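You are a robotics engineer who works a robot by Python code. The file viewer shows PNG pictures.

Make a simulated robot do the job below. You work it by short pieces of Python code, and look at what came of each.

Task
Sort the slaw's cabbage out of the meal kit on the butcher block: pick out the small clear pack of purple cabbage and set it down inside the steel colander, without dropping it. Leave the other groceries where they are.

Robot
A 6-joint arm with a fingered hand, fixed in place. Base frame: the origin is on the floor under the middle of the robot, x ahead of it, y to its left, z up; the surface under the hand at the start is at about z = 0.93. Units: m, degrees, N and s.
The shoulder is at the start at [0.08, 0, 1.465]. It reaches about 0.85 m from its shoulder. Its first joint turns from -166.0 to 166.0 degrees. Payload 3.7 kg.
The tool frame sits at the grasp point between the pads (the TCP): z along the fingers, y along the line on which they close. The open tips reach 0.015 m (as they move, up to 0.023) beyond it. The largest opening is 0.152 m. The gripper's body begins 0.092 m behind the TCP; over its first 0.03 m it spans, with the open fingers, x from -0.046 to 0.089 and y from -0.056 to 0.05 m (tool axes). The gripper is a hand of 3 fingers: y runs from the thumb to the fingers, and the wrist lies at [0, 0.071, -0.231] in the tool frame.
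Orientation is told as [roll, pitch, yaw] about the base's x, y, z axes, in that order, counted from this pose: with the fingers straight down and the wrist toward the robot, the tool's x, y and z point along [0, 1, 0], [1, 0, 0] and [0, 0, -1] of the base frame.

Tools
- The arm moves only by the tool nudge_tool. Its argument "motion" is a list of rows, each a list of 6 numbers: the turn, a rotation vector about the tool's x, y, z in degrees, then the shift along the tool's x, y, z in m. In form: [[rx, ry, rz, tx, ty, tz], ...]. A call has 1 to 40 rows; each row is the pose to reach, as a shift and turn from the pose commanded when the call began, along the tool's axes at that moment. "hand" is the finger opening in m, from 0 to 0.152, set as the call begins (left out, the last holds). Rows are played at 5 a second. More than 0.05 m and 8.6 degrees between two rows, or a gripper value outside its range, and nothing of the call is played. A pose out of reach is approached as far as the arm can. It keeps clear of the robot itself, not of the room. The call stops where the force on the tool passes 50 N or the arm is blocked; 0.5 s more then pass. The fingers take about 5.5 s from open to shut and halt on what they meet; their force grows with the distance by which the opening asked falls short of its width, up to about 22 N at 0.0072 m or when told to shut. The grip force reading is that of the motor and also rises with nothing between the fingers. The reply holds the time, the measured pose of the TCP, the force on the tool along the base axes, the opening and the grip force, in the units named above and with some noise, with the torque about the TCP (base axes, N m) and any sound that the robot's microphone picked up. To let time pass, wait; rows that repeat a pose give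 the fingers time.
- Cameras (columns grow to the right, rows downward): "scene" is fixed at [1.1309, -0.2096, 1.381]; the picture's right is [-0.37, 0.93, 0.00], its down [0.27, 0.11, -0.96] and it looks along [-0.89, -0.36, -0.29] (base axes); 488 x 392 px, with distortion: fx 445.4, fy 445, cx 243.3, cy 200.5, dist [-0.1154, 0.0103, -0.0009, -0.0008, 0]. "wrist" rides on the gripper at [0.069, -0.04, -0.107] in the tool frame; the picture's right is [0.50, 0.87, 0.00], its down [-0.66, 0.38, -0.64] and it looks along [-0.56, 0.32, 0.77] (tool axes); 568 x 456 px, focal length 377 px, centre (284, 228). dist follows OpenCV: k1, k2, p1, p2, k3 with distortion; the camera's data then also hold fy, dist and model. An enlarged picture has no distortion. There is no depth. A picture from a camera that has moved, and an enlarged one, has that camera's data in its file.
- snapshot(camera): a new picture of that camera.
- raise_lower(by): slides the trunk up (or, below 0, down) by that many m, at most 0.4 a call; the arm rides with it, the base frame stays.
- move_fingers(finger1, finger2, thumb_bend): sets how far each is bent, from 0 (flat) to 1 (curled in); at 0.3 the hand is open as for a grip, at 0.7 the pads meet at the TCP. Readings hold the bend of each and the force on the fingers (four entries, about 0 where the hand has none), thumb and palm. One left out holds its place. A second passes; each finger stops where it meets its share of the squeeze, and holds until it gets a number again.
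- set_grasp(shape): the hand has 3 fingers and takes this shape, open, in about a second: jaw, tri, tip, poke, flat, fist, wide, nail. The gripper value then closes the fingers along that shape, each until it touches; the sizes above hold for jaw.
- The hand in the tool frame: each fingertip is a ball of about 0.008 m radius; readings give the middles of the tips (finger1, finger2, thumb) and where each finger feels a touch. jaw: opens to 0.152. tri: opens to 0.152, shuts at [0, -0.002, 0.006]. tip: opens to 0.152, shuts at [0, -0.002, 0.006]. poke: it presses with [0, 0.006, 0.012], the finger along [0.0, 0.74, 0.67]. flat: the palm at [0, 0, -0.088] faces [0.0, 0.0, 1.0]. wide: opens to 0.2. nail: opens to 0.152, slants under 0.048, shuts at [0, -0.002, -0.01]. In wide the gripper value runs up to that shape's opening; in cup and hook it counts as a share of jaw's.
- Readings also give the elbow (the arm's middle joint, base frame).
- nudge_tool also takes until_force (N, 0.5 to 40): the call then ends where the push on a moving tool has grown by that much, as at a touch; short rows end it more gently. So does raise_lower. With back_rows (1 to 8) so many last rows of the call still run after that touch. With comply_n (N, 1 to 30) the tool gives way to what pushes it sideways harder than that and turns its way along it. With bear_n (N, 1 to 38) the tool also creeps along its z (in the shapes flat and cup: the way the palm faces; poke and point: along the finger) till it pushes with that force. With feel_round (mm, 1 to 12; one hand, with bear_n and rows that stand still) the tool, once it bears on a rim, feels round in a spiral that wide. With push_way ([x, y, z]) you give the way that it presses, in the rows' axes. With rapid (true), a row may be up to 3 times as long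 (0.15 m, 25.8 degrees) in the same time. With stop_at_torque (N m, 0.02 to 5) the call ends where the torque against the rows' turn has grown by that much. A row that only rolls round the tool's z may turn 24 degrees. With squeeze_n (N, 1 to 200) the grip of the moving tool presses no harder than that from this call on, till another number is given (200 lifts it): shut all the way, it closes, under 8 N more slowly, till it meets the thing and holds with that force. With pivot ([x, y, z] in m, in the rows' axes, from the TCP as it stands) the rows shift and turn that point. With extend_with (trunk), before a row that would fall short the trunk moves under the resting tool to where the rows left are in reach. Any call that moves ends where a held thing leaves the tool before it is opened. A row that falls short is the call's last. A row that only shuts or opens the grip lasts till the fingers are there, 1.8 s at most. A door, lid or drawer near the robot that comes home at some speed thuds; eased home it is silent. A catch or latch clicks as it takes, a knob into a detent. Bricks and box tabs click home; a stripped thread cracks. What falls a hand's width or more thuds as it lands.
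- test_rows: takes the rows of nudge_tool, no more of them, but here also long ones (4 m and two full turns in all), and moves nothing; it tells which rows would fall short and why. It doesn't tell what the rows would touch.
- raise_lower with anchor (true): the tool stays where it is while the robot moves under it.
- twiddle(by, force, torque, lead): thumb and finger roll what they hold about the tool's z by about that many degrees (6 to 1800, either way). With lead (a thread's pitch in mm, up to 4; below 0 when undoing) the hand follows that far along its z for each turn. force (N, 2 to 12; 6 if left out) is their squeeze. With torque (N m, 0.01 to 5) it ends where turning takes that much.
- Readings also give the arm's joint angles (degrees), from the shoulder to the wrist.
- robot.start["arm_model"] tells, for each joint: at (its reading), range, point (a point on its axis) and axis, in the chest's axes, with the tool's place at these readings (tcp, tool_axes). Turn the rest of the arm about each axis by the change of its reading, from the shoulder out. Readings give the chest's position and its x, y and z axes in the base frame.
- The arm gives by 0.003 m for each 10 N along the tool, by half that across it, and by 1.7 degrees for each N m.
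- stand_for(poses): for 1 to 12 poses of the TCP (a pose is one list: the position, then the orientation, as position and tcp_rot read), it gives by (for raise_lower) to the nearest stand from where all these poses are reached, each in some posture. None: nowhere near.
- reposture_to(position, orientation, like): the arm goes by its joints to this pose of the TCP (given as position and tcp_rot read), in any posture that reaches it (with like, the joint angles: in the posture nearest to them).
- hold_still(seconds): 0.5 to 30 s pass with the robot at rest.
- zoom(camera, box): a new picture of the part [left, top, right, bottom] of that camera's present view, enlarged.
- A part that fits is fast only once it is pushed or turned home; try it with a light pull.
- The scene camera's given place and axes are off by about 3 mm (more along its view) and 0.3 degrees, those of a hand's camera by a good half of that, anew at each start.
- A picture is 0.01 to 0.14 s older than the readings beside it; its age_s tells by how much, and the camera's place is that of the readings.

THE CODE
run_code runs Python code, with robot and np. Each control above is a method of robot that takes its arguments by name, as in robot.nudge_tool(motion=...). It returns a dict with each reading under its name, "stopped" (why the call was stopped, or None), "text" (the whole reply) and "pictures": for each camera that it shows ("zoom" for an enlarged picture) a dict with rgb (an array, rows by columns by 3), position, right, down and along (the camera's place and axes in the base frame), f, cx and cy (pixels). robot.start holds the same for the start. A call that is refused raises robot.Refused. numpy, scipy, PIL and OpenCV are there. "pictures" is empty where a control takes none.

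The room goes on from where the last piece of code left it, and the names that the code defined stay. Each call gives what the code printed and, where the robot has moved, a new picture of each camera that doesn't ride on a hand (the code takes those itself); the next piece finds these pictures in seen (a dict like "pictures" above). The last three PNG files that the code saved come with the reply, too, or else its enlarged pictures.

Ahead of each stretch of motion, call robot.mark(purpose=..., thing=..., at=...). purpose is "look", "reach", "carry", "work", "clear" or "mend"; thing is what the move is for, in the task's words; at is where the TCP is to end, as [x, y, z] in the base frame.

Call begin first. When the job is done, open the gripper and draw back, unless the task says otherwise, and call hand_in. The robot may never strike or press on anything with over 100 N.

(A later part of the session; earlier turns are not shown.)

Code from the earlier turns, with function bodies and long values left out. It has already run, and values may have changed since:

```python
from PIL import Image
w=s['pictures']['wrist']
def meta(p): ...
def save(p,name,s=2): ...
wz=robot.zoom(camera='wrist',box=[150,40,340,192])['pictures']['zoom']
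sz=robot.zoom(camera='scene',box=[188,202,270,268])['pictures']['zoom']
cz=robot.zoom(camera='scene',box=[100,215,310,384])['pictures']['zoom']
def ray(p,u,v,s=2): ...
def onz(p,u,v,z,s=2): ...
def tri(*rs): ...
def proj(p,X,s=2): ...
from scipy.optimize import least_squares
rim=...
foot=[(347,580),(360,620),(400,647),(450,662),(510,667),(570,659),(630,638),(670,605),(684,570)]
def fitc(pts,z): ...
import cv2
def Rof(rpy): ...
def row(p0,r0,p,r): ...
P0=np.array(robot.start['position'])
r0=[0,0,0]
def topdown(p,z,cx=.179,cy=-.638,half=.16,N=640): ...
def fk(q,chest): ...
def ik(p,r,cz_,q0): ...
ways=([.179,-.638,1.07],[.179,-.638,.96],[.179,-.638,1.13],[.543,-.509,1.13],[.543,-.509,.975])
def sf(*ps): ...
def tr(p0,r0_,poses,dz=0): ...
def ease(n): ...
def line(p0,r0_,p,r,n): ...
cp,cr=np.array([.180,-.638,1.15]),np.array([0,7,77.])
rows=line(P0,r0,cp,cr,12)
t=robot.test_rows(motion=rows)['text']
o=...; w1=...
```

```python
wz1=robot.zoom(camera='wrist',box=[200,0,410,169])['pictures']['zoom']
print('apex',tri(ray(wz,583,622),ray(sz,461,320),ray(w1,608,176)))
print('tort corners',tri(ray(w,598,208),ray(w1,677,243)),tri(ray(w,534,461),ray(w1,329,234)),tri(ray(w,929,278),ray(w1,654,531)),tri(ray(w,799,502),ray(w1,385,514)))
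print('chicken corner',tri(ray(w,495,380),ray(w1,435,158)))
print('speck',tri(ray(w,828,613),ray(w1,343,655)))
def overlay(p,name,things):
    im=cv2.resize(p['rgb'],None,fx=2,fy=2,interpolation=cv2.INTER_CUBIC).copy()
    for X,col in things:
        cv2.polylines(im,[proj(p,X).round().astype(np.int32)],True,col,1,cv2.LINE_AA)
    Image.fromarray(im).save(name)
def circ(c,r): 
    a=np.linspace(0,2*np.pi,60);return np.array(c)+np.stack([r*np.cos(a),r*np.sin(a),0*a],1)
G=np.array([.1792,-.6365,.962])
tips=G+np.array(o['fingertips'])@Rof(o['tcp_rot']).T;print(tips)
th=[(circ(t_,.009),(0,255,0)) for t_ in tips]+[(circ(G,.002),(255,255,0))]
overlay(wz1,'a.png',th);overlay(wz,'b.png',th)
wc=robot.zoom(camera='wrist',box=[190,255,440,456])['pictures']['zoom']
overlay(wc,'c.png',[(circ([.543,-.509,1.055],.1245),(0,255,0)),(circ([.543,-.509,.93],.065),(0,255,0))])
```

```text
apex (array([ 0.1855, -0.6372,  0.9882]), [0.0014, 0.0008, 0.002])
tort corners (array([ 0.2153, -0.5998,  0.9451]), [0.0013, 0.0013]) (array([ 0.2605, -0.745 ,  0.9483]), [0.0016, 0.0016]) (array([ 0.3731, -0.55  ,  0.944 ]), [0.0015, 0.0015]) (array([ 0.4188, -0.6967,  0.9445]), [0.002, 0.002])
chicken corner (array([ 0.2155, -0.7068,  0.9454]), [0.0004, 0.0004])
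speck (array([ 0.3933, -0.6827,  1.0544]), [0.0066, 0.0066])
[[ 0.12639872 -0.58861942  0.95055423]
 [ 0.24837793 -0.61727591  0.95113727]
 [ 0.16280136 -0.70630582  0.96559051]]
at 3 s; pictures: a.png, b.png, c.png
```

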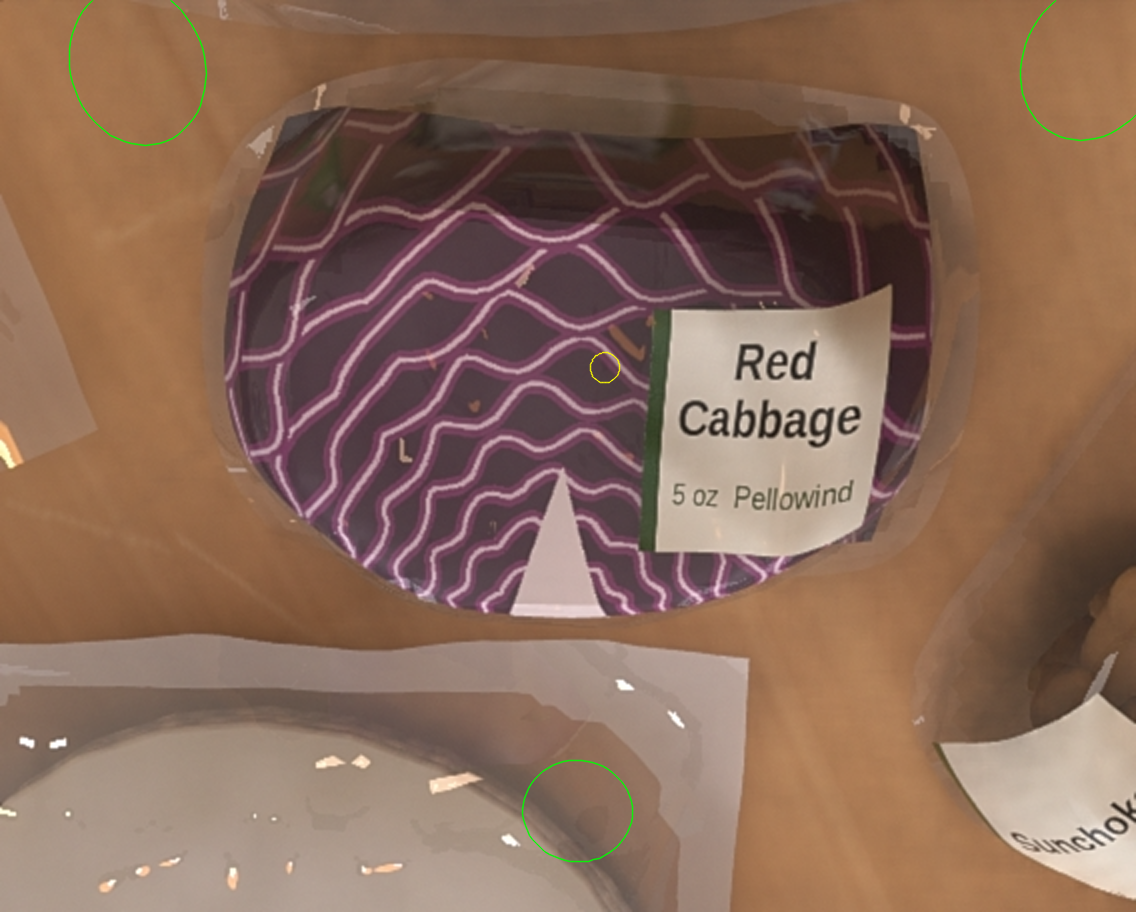

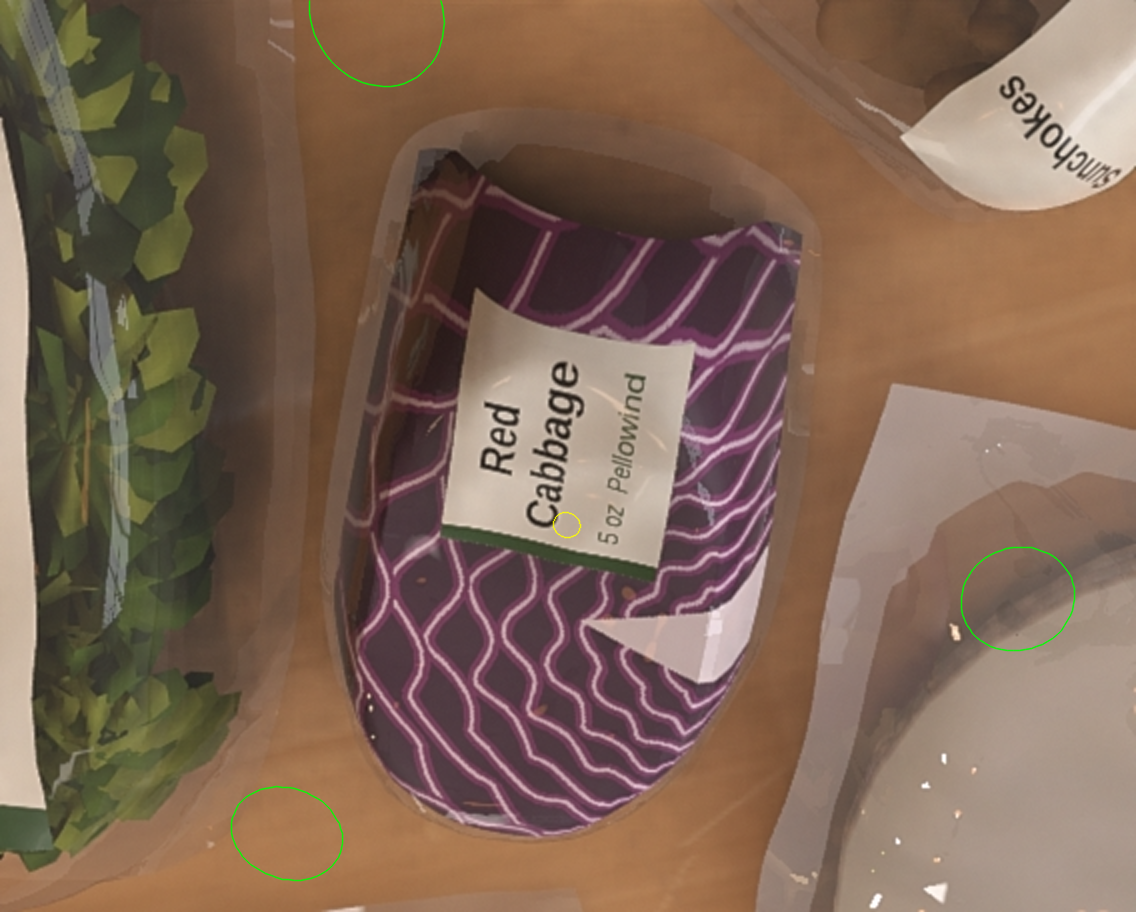

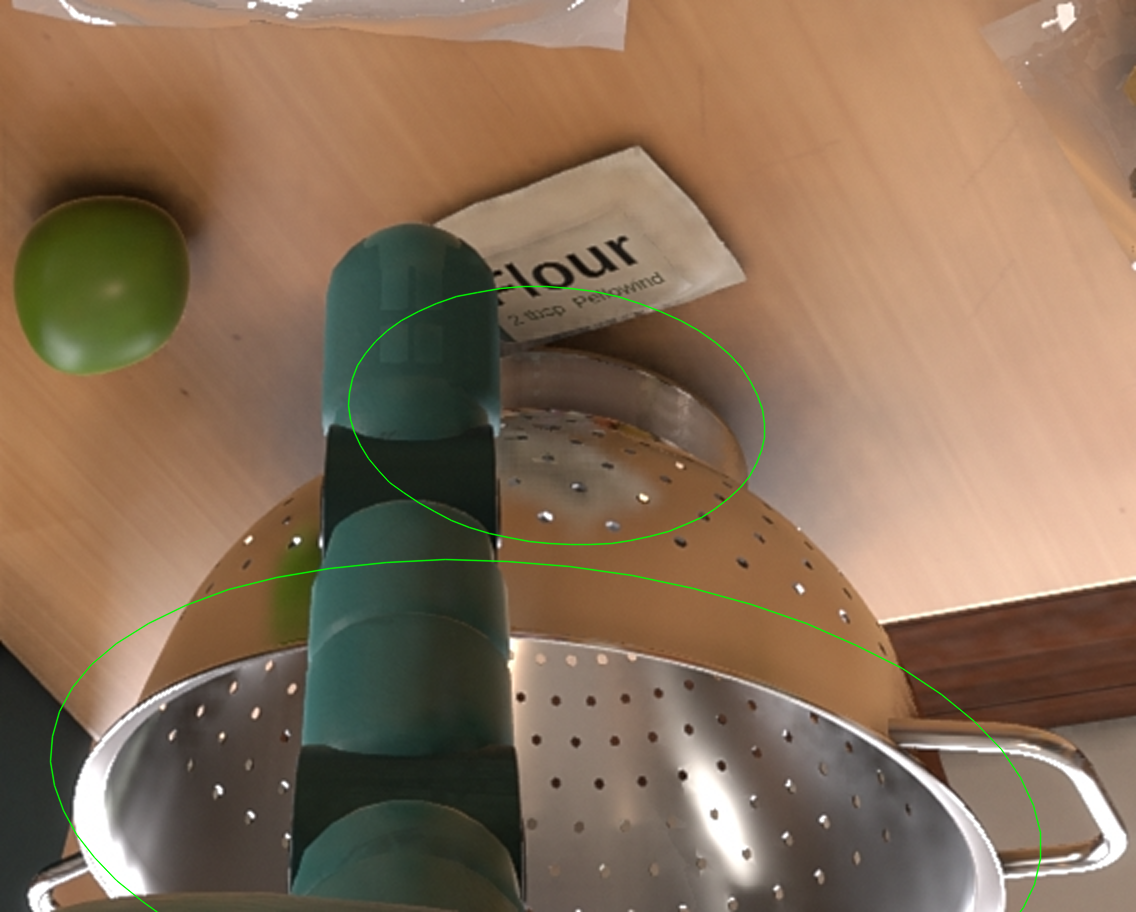

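```python
rimw=[(85,868),(73,810),(95,745),(150,698),(220,665),(300,645),(520,635),(620,648),(720,673),(820,708),(900,748),(965,803),(1000,860)]
footw=[(520,350),(570,350),(630,363),(690,392),(730,430),(748,475)]
def fit2(sets,q0):
    def f(q):
        return np.concatenate([[np.linalg.norm(onz(p,u,v,q[2])[:2]-q[:2])-q[3] for u,v in pts] for p,pts in sets])
    r=least_squares(f,q0);return r.x.round(4),np.std(r.fun).round(4)
print('rim',fit2([(cz,rim),(wc,rimw)],[.55,-.5,1.06,.12]))
print('foot',fit2([(cz,foot),(wc,footw)],[.55,-.5,.94,.06]))
print('tort label',tri(ray(w,710,453),ray(w1,434,428)),tri(ray(w,749,344),ray(w1,575,431)),tri(ray(w,783,466),ray(w1,440,497)))
print('label',tri(ray(wz,442,538),ray(wz1,657,309),ray(sz,527,260)),tri(ray(wz,656,582),ray(wz1,639,550),ray(sz,512,315)),tri(ray(wz,476,290),ray(wz1,891,285)),tri(ray(wz,695,345),ray(wz1,860,531),ray(sz,655,372)))
print('cab corner',tri(ray(wz,450,150),ray(wz1,917,127)),tri(ray(wz,802,232),ray(wz1,873,542)))
nn=np.array([.956,.292]);ll=np.array([-.292,.956])
def nl(X): d=X[:2]-G[:2];return (round(float(d@nn),3),round(float(d@ll),3))
for z in (.944,.955):
    print(z,[nl(onz(wz1,u,v,z)) for u,v in [(205,330),(205,230),(235,145),(315,87),(450,58),(700,72),(900,97),(955,150),(980,280),(970,440),(930,530),(880,568)]])
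    print(z,[nl(onz(wz,u,v,z)) for u,v in [(420,128),(500,108),(620,120),(740,160),(805,205),(822,270),(815,420),(790,560),(322,580),(335,450),(375,230)]])
print('kale',[nl(onz(wz,u,v,.945)) for u,v in [(295,20),(297,240),(315,350),(295,600),(285,760),(230,845)]],[nl(onz(wz1,u,v,.945)) for u,v in [(220,18),(500,35),(780,15)]])
print('tort edge',nl(onz(wz1,570,640,.945)),nl(onz(wz1,570,860,.955)))
```

```text
rim (array([ 0.5563, -0.5031,  1.0621,  0.1215]), np.float64(0.0016))
foot (array([ 0.5569, -0.503 ,  0.9386,  0.062 ]), np.float64(0.0012))
tort label (array([ 0.3336, -0.679 ,  0.9655]), [0.0011, 0.0011]) (array([ 0.3085, -0.614 ,  0.9668]), [0.0017, 0.0017]) (array([ 0.3757, -0.6675,  0.9646]), [0.0019, 0.0019])
label (array([ 0.1618, -0.6324,  0.9941]), [0.001, 0.0019, 0.001]) (array([ 0.1902, -0.6241,  0.9928]), [0.0009, 0.0022, 0.0015]) (array([ 0.1533, -0.6056,  0.9776]), [0.0013, 0.0013]) (array([ 0.1814, -0.596 ,  0.9811]), [0.0012, 0.0026, 0.002])
cab corner (array([ 0.1422, -0.6048,  0.9351]), [0.0003, 0.0003]) (array([ 0.1934, -0.5879,  0.9418]), [0.0016, 0.0016])
0.944 [(0.001, -0.06), (-0.013, -0.059), (-0.024, -0.054), (-0.031, -0.042), (-0.035, -0.024), (-0.034, 0.011), (-0.031, 0.038), (-0.025, 0.046), (-0.009, 0.052), (0.013, 0.054), (0.026, 0.05), (0.032, 0.043)]
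0.944 [(-0.03, 0.046), (-0.019, 0.051), (-0.002, 0.053), (0.015, 0.052), (0.026, 0.048), (0.03, 0.039), (0.034, 0.017), (0.036, -0.007), (-0.037, -0.027), (-0.037, -0.005), (-0.034, 0.03)]
0.955 [(-0.002, -0.058), (-0.015, -0.057), (-0.026, -0.052), (-0.033, -0.04), (-0.036, -0.022), (-0.035, 0.011), (-0.033, 0.037), (-0.027, 0.045), (-0.011, 0.05), (0.01, 0.052), (0.023, 0.048), (0.029, 0.042)]
0.955 [(-0.029, 0.049), (-0.018, 0.054), (-0.002, 0.057), (0.015, 0.055), (0.025, 0.051), (0.029, 0.043), (0.033, 0.021), (0.035, -0.001), (-0.036, -0.021), (-0.036, 0.001), (-0.033, 0.034)]
kale [(-0.048, 0.056), (-0.045, 0.027), (-0.041, 0.011), (-0.041, -0.031), (-0.04, -0.061), (-0.048, -0.081)] [(-0.04, -0.055), (-0.038, -0.017), (-0.041, 0.021)]
tort edge (0.045, -0.004) (0.079, -0.002)
at 3 s; pictures: none, as the robot has not moved
```

```python
G=np.array([.1802,-.6392,.965]);GR=np.array([-2,2,77.])
COL=np.array([.5565,-.503])
t=tr(cp,cr,[[*G,*GR],[G[0],G[1],1.10,*GR],[.37,-.57,1.125,-2,4,98],[*COL,1.125,-2,6,118]],.125);print(t)
if t.startswith('every'):
    robot.mark(purpose='reach',thing='small clear pack of purple cabbage',at=G.tolist())
    o=robot.move_fingers(finger2=0.48);print(o['fingertips'])
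    o=robot.raise_lower(by=-0.125);print(o['text'])
    w2=robot.snapshot(camera='wrist')['pictures']['wrist']
    tips=G+np.array(o['fingertips'])@Rof(GR).T;print(tips)
    th=[(circ(t_,.009),(0,255,0)) for t_ in tips]+[(circ(G,.002),(255,255,0))]
    overlay(w2,'a.png',th)
    save(robot.zoom(camera='scene',box=[165,160,295,264])['pictures']['zoom'],'b.png')
```

```text
every row is in reach
[[0.0624, 0.0356, 0.0071], [-0.0434, 0.0249, 0.0065], [-0.0001, -0.0716, 0.0053]]
clock: 5.9
position: [0.1805, -0.6377, 1.0249]
tcp_rot: [-0.1, 7.1, 76.7]
force: [0.3, 0.1, -0.3]
ft_torque: [-0.02, 0.02, 0.02]
opening: 0.1104
finger_force: 0.2
shape: fingers
bend: [0.36, 0.48, 0.38]
finger forces: [0.0, 0.0, 0.0, 0.1, 0.0, 0.0]
fingertips: [[0.0624, 0.0356, 0.0071], [-0.0434, 0.0249, 0.0065], [-0.0001, -0.0716, 0.0053]]
joint angles: [77.2, 55.3, 0.0, 57.9, -20.0, -70.4, -154.5]
elbow: [0.147, -0.2944, 1.1726]
trunk travel left (down, up): [-0.7, 0.14]
chest position: [0.0005, 0.0003, 1.3402]
chest axes: [[1.0, 0.0, 0.0001], [0.0, 1.0, 0.0001], [-0.0001, -0.0001, 1.0]]
[[ 0.12760836 -0.59087624  0.95448982]
 [ 0.22824169 -0.62493032  0.95915263]
 [ 0.16433936 -0.70916649  0.96220875]]
at 6 s; pictures: scene, a.png, b.png
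```

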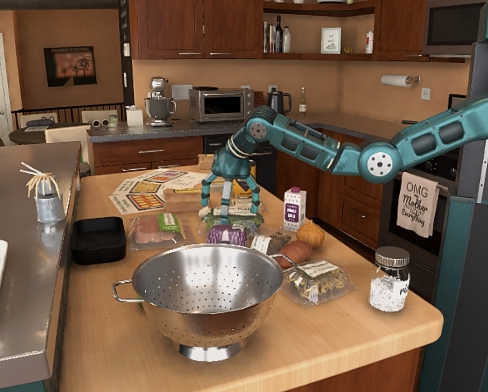

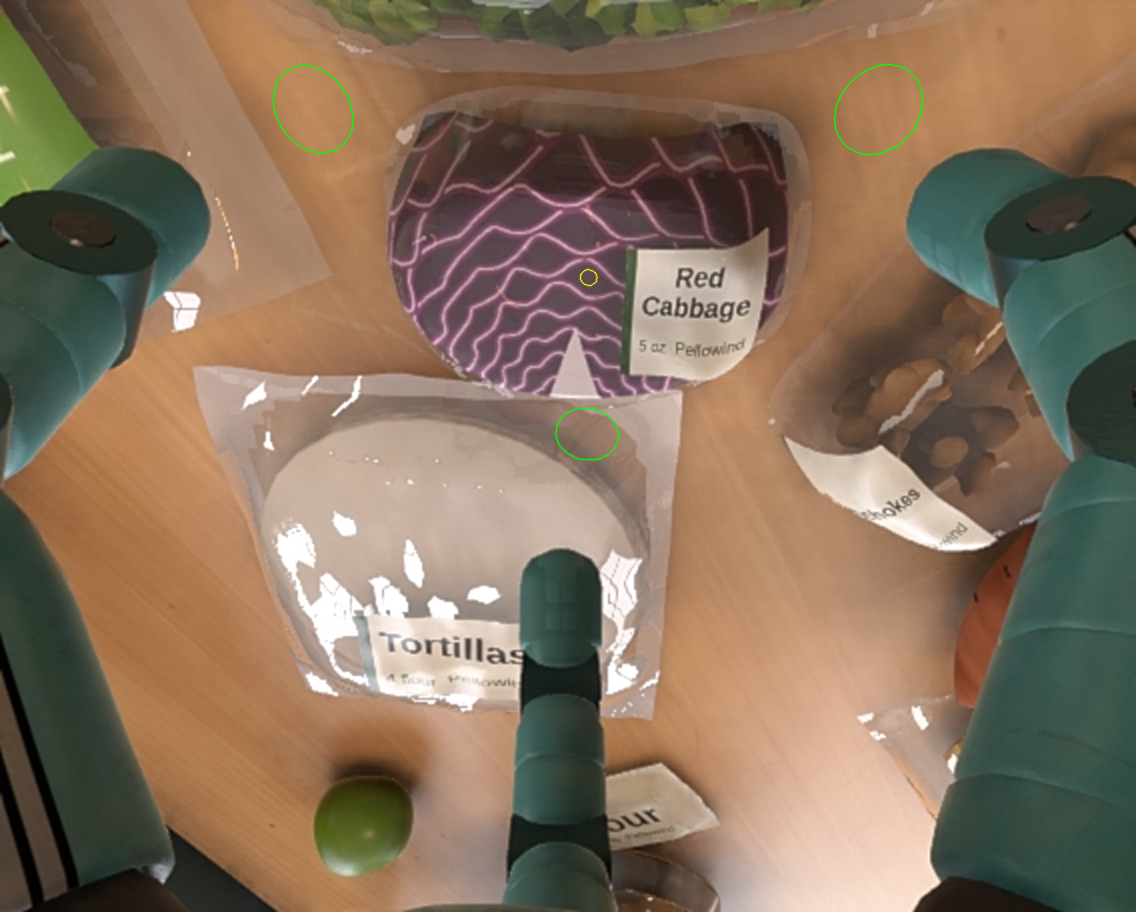

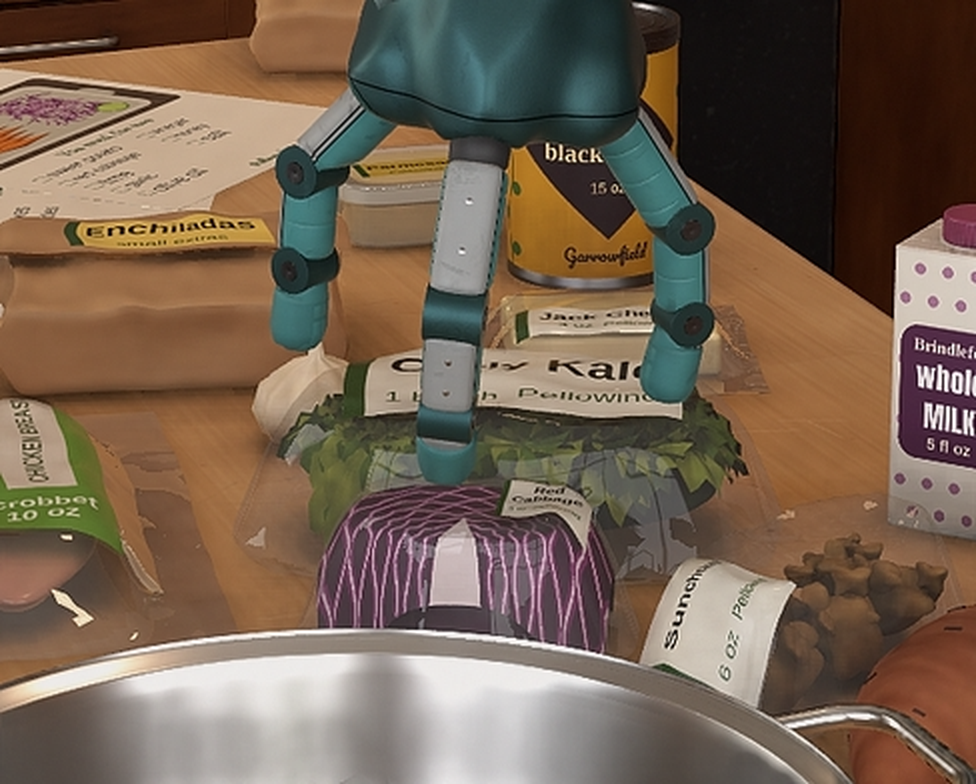

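```python
cp=np.array([.1803,-.6375,1.025]);cr=np.array([0,7,77.])
rows=line(cp,cr,G,GR,10)
o=robot.nudge_tool(motion=rows,until_force=4,squeeze_n=10);print(o['text'])
save(robot.snapshot(camera='wrist')['pictures']['wrist'],'a.png')
save(robot.zoom(camera='scene',box=[165,160,295,264])['pictures']['zoom'],'b.png')
```

```text
clock: 8.7
position: [0.1802, -0.6388, 0.9644]
tcp_rot: [-2.1, 2.1, 77.0]
force: [-0.2, 0.3, 0.4]
ft_torque: [0.01, 0.0, 0.02]
opening: 0.1104
finger_force: 0.0
shape: fingers
bend: [0.36, 0.48, 0.38]
finger forces: [0.0, 0.1, 0.0, 0.1, 0.0, 0.0]
fingertips: [[0.0624, 0.0356, 0.0071], [-0.0434, 0.0249, 0.0065], [-0.0001, -0.0716, 0.0053]]
joint angles: [79.0, 57.2, 0.0, 42.3, -16.5, -60.5, -152.1]
elbow: [0.1372, -0.2988, 1.1848]
joints allow a turn about the tool's z of: [20.0, -10.0]
trunk travel left (down, up): [-0.7, 0.14]
chest position: [0.0007, 0.0001, 1.3402]
chest axes: [[1.0, 0.0, -0.0001], [0.0, 1.0, 0.0002], [0.0001, -0.0002, 1.0]]
at 9 s; pictures: scene, a.png, b.png
```

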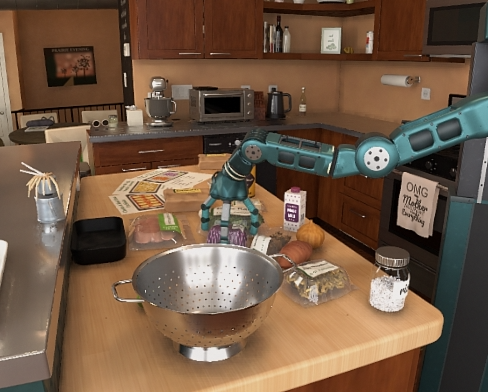

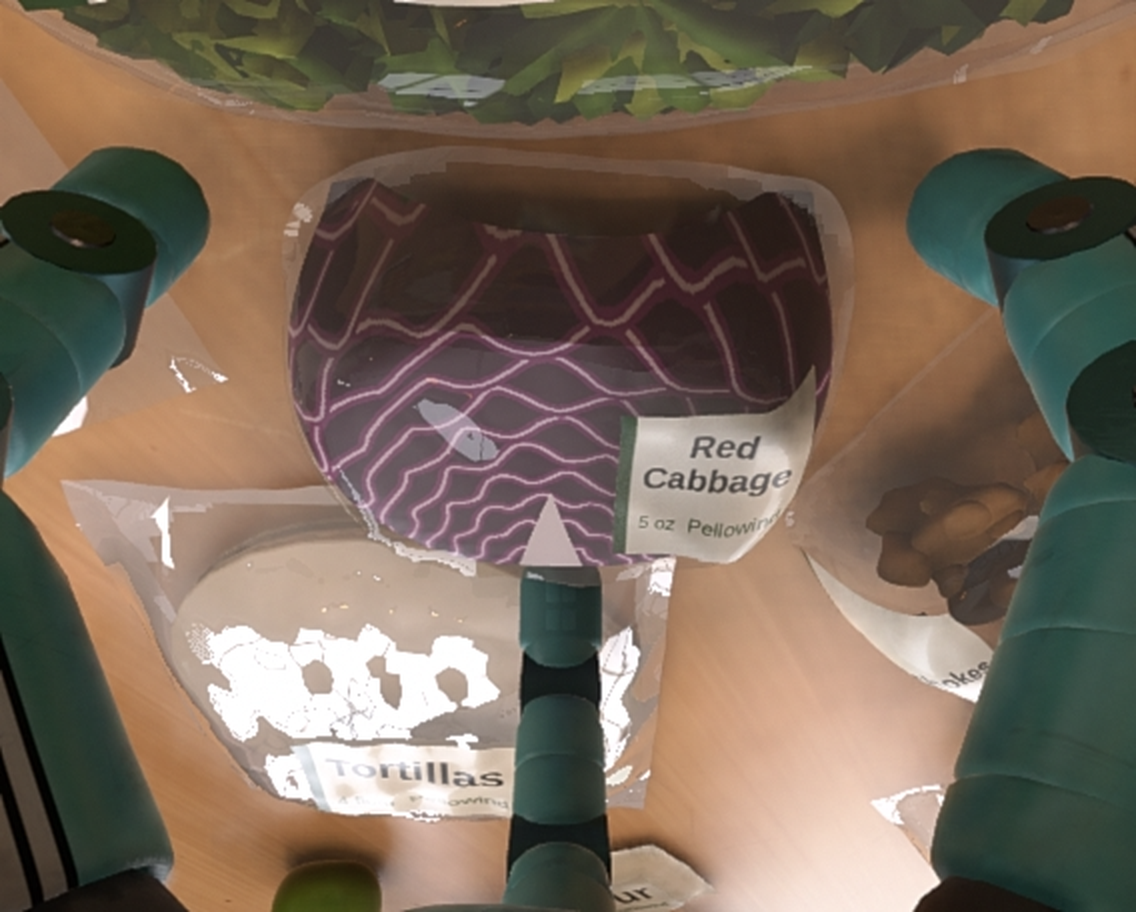

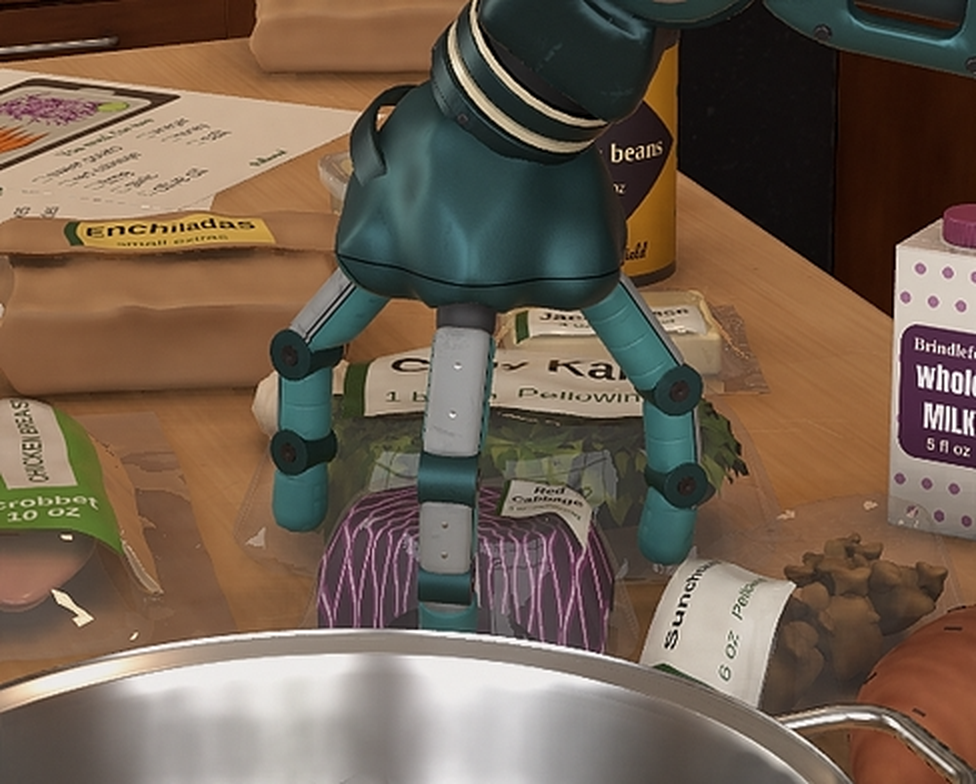

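```python
o=robot.move_fingers(finger1=0.6,finger2=0.66,thumb_bend=0.6);print(o['text'])
wg=robot.snapshot(camera='wrist')['pictures']['wrist'];save(wg,'a.png')
save(robot.zoom(camera='scene',box=[165,160,295,264])['pictures']['zoom'],'b.png')
```

```text
clock: 10.0
position: [0.1801, -0.6389, 0.9647]
tcp_rot: [-2.2, 2.1, 77.0]
force: [-0.3, -1.0, 1.0]
mean force: [-0.12, -0.29, -0.15]
ft_torque: [0.01, -0.02, -0.02]
opening: 0.0669
finger_force: 0.0
shape: fingers
bend: [0.47, 0.52, 0.54]
finger forces: [0.0, 0.1, 0.0, 0.0, 0.0, 0.0]
fingertips: [[0.0451, 0.0257, 0.0083], [-0.0356, 0.021, 0.0096], [-0.0006, -0.0423, 0.0076]]
joint angles: [79.0, 57.2, 0.0, 42.4, -16.5, -60.5, -152.1]
elbow: [0.1372, -0.2988, 1.1848]
trunk travel left (down, up): [-0.7, 0.14]
chest position: [0.0005, 0.0001, 1.3402]
chest axes: [[1.0, -0.0001, 0.0001], [0.0001, 1.0, 0.0003], [-0.0001, -0.0003, 1.0]]
at 11 s; pictures: scene, a.png, b.png
```

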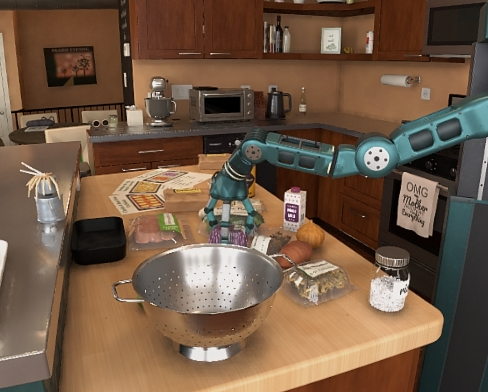

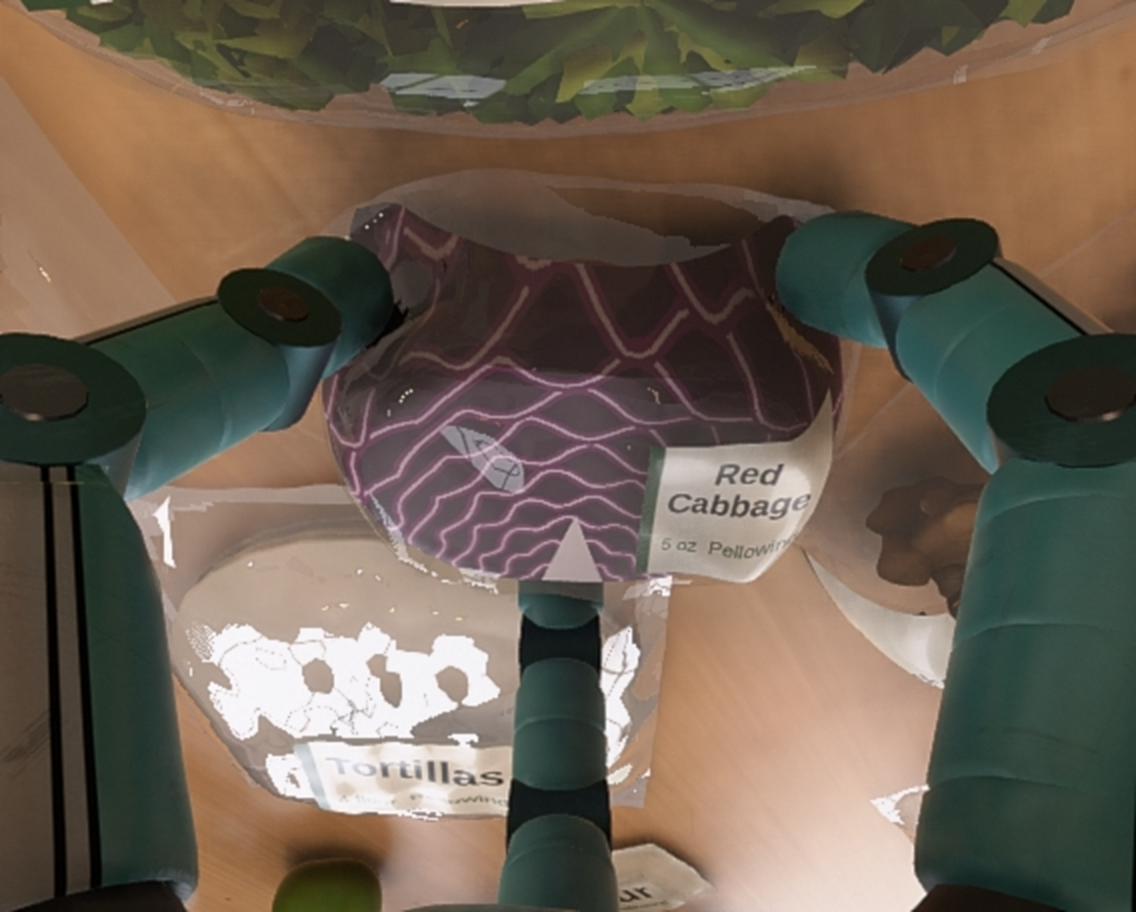

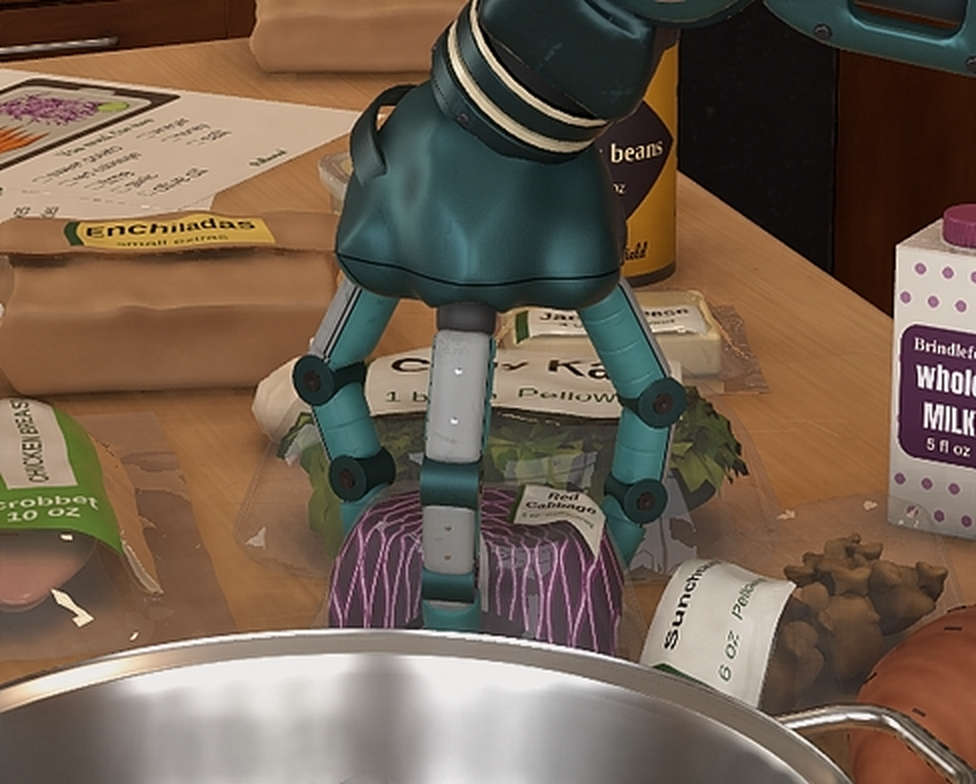

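```python
o=robot.hold_still(seconds=0.5);print(o['text'])
wg=robot.snapshot(camera='wrist')['pictures']['wrist'];save(wg,'a.png')
```

```text
clock: 11.2
position: [0.1803, -0.6389, 0.9648]
tcp_rot: [-2.2, 2.1, 77.0]
force: [-0.6, -1.0, 0.5]
mean force: [-0.27, -0.98, 0.74]
ft_torque: [0.04, 0.02, -0.01]
opening: 0.0571
finger_force: 0.0
shape: fingers
bend: [0.49, 0.52, 0.57]
finger forces: [0.1, 0.0, 0.1, 0.0, 0.0, 0.0]
fingertips: [[0.0413, 0.025, 0.0064], [-0.0347, 0.0197, 0.0092], [0.0001, -0.0352, 0.0082]]
joint angles: [79.0, 57.2, 0.0, 42.3, -16.5, -60.5, -152.1]
elbow: [0.1376, -0.2961, 1.1865]
trunk travel left (down, up): [-0.7, 0.14]
chest position: [0.0005, -0.0, 1.3402]
chest axes: [[1.0, 0.0, 0.0001], [0.0, 1.0, 0.0003], [-0.0001, -0.0003, 1.0]]
at 11 s; pictures: scene, a.png
```

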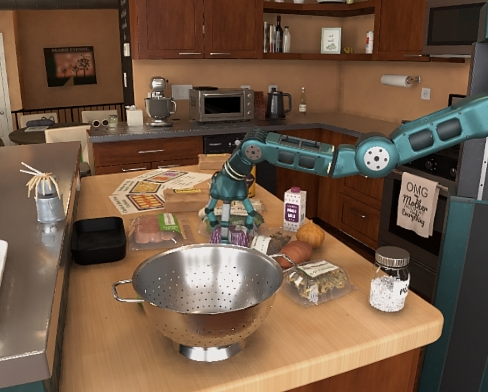

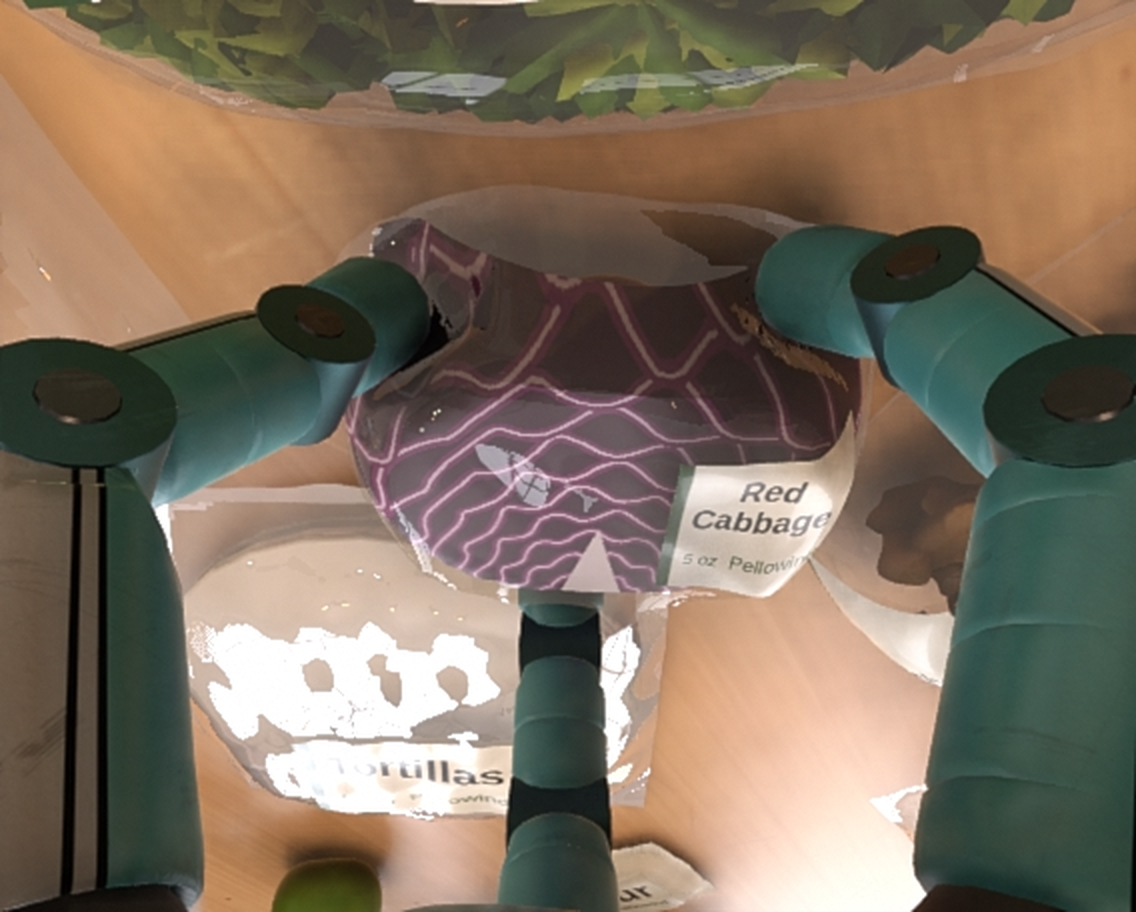

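```python
robot.mark(purpose='carry',thing='small clear pack of purple cabbage',at=[COL[0],COL[1],.99])
cp=G.copy();cr=GR.copy()
np_=cp+[0,0,.035]
o=robot.nudge_tool(motion=line(cp,cr,np_,cr,5));print(o['text']);cp=np_
wl=robot.snapshot(camera='wrist')['pictures']['wrist'];save(wl,'a.png')
sl=robot.zoom(camera='scene',box=[165,160,295,264])['pictures']['zoom'];save(sl,'b.png')
```

```text
clock: 13.8
position: [0.1802, -0.6396, 0.9985]
tcp_rot: [-2.2, 2.1, 77.0]
force: [-0.6, 0.2, -1.7]
ft_torque: [0.0, 0.02, 0.0]
opening: 0.0472
finger_force: 0.1
shape: fingers
bend: [0.53, 0.51, 0.58]
finger forces: [0.0, 0.1, 0.0, 0.0, 0.1, 0.0]
fingertips: [[0.0342, 0.0197, 0.0084], [-0.0353, 0.0208, 0.0093], [-0.0008, -0.0334, 0.0064]]
joint angles: [79.0, 58.4, 0.0, 47.2, -15.7, -66.3, -154.0]
elbow: [0.1408, -0.3034, 1.1912]
joints allow a turn about the tool's z of: [30.0, -10.0]
trunk travel left (down, up): [-0.7, 0.14]
chest position: [0.0007, -0.0001, 1.3402]
chest axes: [[1.0, 0.0, 0.0], [0.0, 1.0, 0.0004], [0.0, -0.0004, 1.0]]
at 14 s; pictures: scene, a.png, b.png
```

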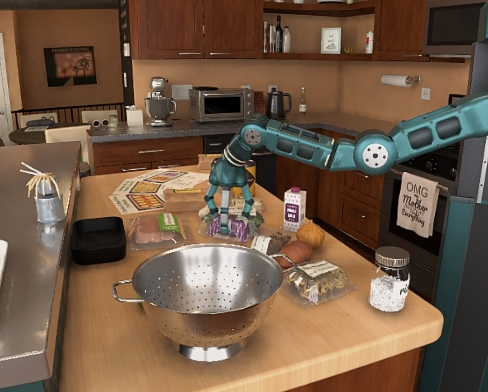

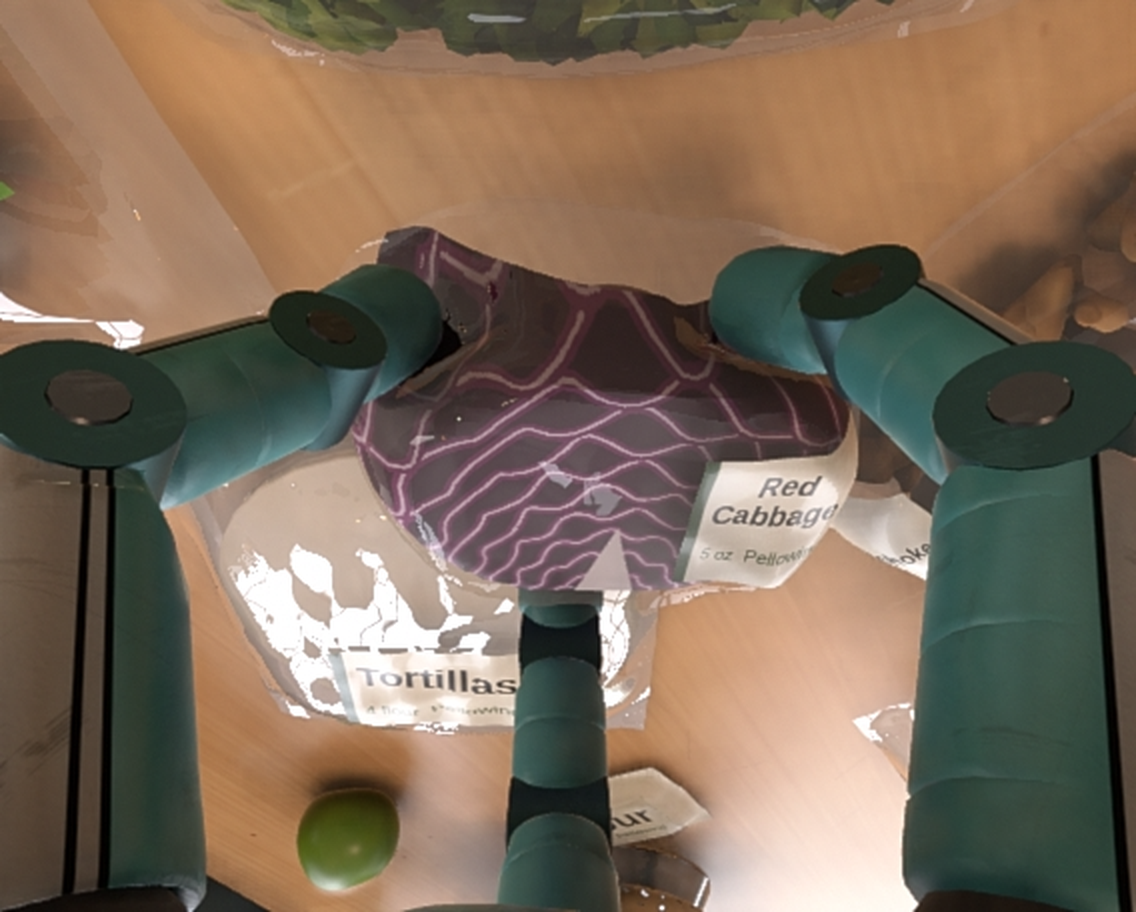

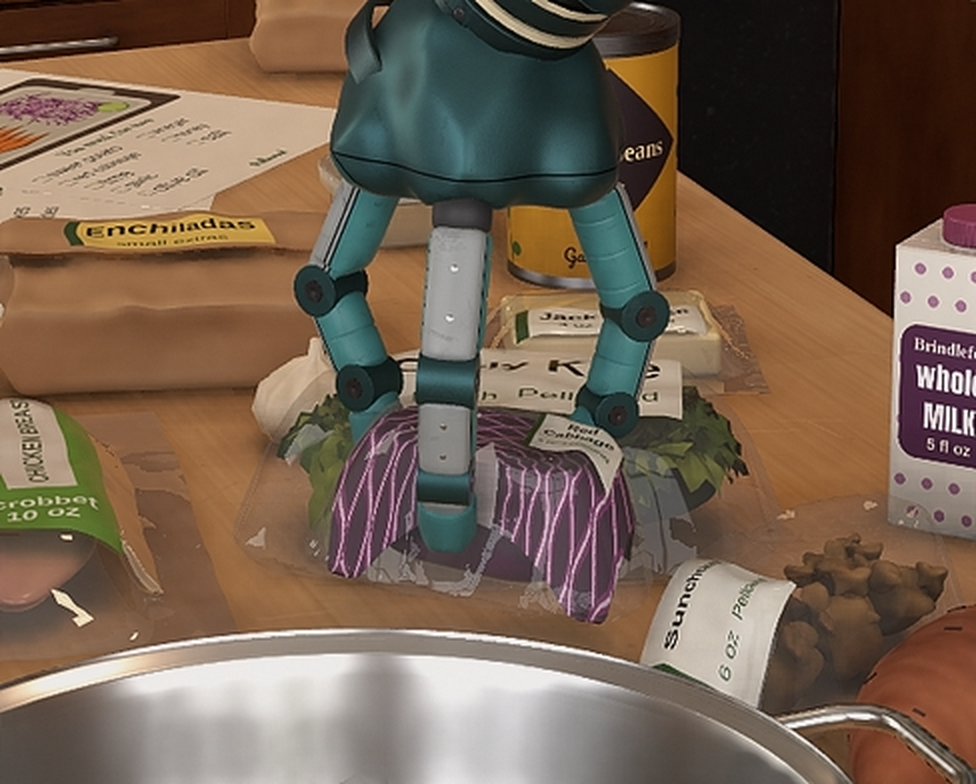

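```python
o=robot.hold_still(seconds=0.8);print(o['text'])
wl2=robot.snapshot(camera='wrist')['pictures']['wrist'];save(wl2,'a.png')
sl2=robot.zoom(camera='scene',box=[165,160,295,264])['pictures']['zoom'];save(sl2,'b.png')
def shift(a,b,box,m=25):
    x0,y0,x1,y1=box
    A=cv2.resize(a['rgb'],None,fx=2,fy=2,interpolation=cv2.INTER_CUBIC);B=cv2.resize(b['rgb'],None,fx=2,fy=2,interpolation=cv2.INTER_CUBIC)
    r=cv2.matchTemplate(B[y0-m:y1+m,x0-m:x1+m],A[y0:y1,x0:x1],cv2.TM_CCOEFF_NORMED)
    _,v,_,l=cv2.minMaxLoc(r);return l[0]-m,l[1]-m,round(v,2)
print(shift(wl,wl2,(700,470,820,560)),shift(wl,wl2,(450,400,620,520)),shift(sl,sl2,(540,480,630,610)),shift(sl,sl2,(335,450,410,570)))
```

```text
clock: 15.2
position: [0.1802, -0.6397, 0.9984]
tcp_rot: [-2.2, 2.1, 77.0]
force: [-0.1, -0.5, -1.1]
mean force: [-0.03, -0.08, -1.72]
ft_torque: [-0.03, 0.05, 0.02]
opening: 0.0444
finger_force: 0.1
shape: fingers
bend: [0.55, 0.51, 0.58]
finger forces: [0.0, 0.0, 0.2, 0.1, 0.1, 0.0]
fingertips: [[0.0306, 0.0183, 0.0081], [-0.0353, 0.0208, 0.0093], [-0.0008, -0.0334, 0.0064]]
joint angles: [79.0, 58.4, 0.0, 47.2, -15.7, -66.3, -154.0]
elbow: [0.1408, -0.3034, 1.1912]
trunk travel left (down, up): [-0.7, 0.14]
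chest position: [0.0007, -0.0002, 1.3402]
chest axes: [[1.0, 0.0, -0.0001], [0.0, 1.0, 0.0004], [0.0001, -0.0004, 1.0]]
(2, -1, 0.96) (3, 1, 0.94) (0, 2, 0.95) (0, 0, 0.92)
at 15 s; pictures: scene, a.png, b.png
```

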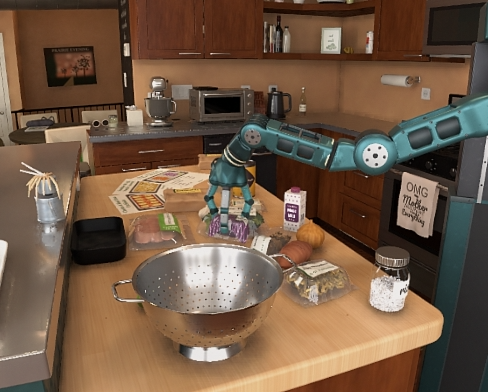

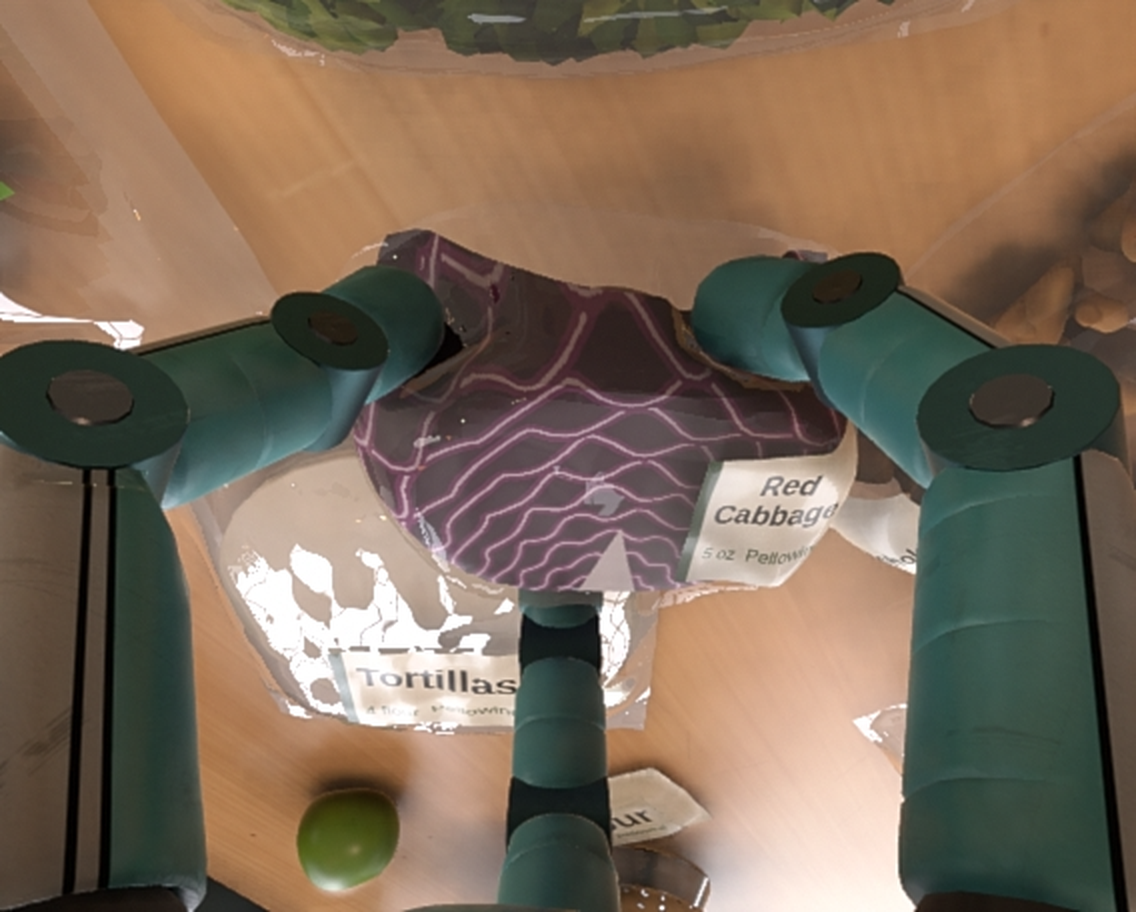

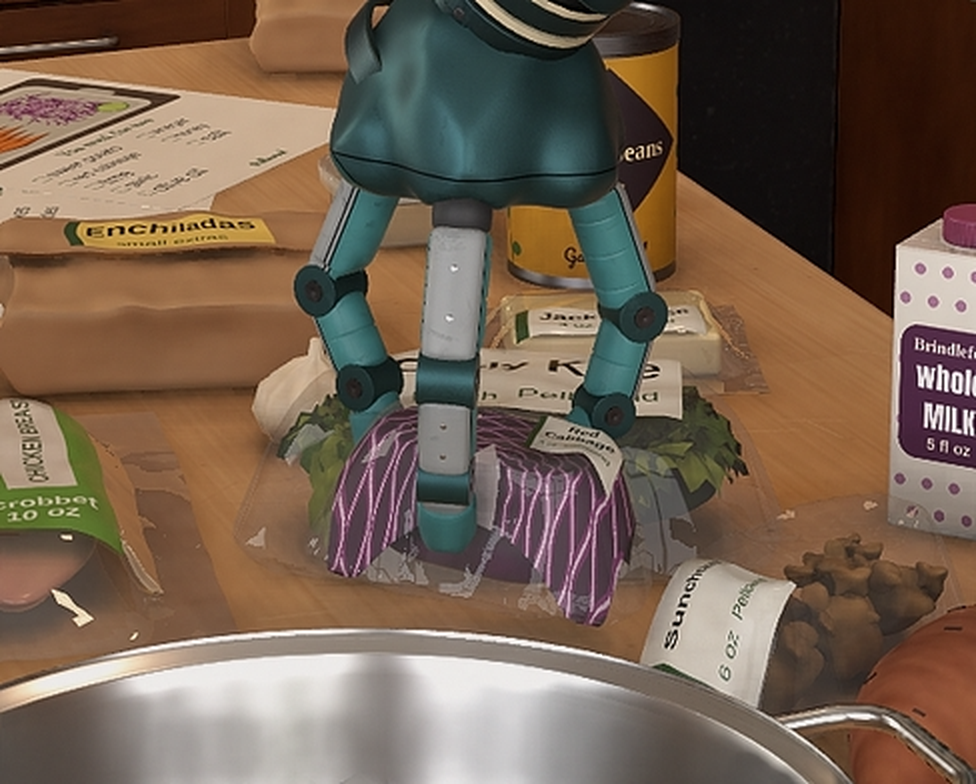

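```python
T=np.array([.560,-.510,1.13]);TR=np.array([0,8,118.])
B=np.array([cp,cp+[0,0,.15],[.27,-.61,1.145],T])
s=np.linspace(0,1,400)[:,None]
C=(1-s)**3*B[0]+3*s*(1-s)**2*B[1]+3*s*s*(1-s)*B[2]+s**3*B[3]
L=np.r_[0,np.cumsum(np.linalg.norm(np.diff(C,axis=0),axis=1))]
N=24;a=np.arange(1,N+1)/N;a=.2*a+.8*a*a*(3-2*a)
PP=np.stack([np.interp(a*L[-1],L,C[:,k]) for k in range(3)],1)
fr=(PP[:,0]-cp[0])/(T[0]-cp[0])
rows=[[float(x) for x in row(cp,cr,p,cr+(TR-cr)*f)] for p,f in zip(PP,fr)]
print(PP[::2].round(3))
t=robot.test_rows(motion=rows)['text'];print(t)
if t.startswith('every'):
    o=robot.nudge_tool(motion=rows);print(o['text']);cp,cr=T.copy(),TR.copy()
    w3=robot.snapshot(camera='wrist')['pictures']['wrist'];save(w3,'a.png')
    s3=robot.zoom(camera='scene',box=[70,130,360,375])['pictures']['zoom'];save(s3,'b.png')
```

```text
[[ 0.18  -0.639  1.006]
 [ 0.182 -0.639  1.029]
 [ 0.188 -0.637  1.063]
 [ 0.21  -0.629  1.1  ]
 [ 0.253 -0.615  1.124]
 [ 0.304 -0.598  1.134]
 [ 0.357 -0.58   1.137]
 [ 0.41  -0.562  1.137]
 [ 0.458 -0.545  1.135]
 [ 0.5   -0.531  1.133]
 [ 0.533 -0.519  1.131]
 [ 0.554 -0.512  1.13 ]]
every row is in reach
fingertips at the last pose, as now bent (base frame): [[0.525, -0.51, 1.119], [0.582, -0.476, 1.116], [0.576, -0.54, 1.127]]
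clock: 20.5
position: [0.5591, -0.5089, 1.1294]
tcp_rot: [-0.1, 8.2, 117.9]
force: [-0.1, -0.8, -1.5]
ft_torque: [0.02, 0.02, -0.03]
opening: 0.0419
finger_force: 0.0
shape: fingers
bend: [0.56, 0.51, 0.59]
finger forces: [0.0, 0.0, 0.1, 0.1, 0.1, 0.0]
fingertips: [[0.0284, 0.0171, 0.007], [-0.037, 0.0219, 0.0099], [0.0004, -0.0322, 0.0069]]
joint angles: [44.1, 77.5, 0.0, 30.5, -15.1, -62.0, -160.6]
elbow: [0.327, -0.2359, 1.2993]
joints allow a turn about the tool's z of: [10.0, -10.0]
trunk travel left (down, up): [-0.7, 0.14]
chest position: [0.0009, -0.0002, 1.3402]
chest axes: [[1.0, 0.0, -0.0002], [0.0, 1.0, 0.0004], [0.0002, -0.0004, 1.0]]
at 21 s; pictures: scene, a.png, b.png
```

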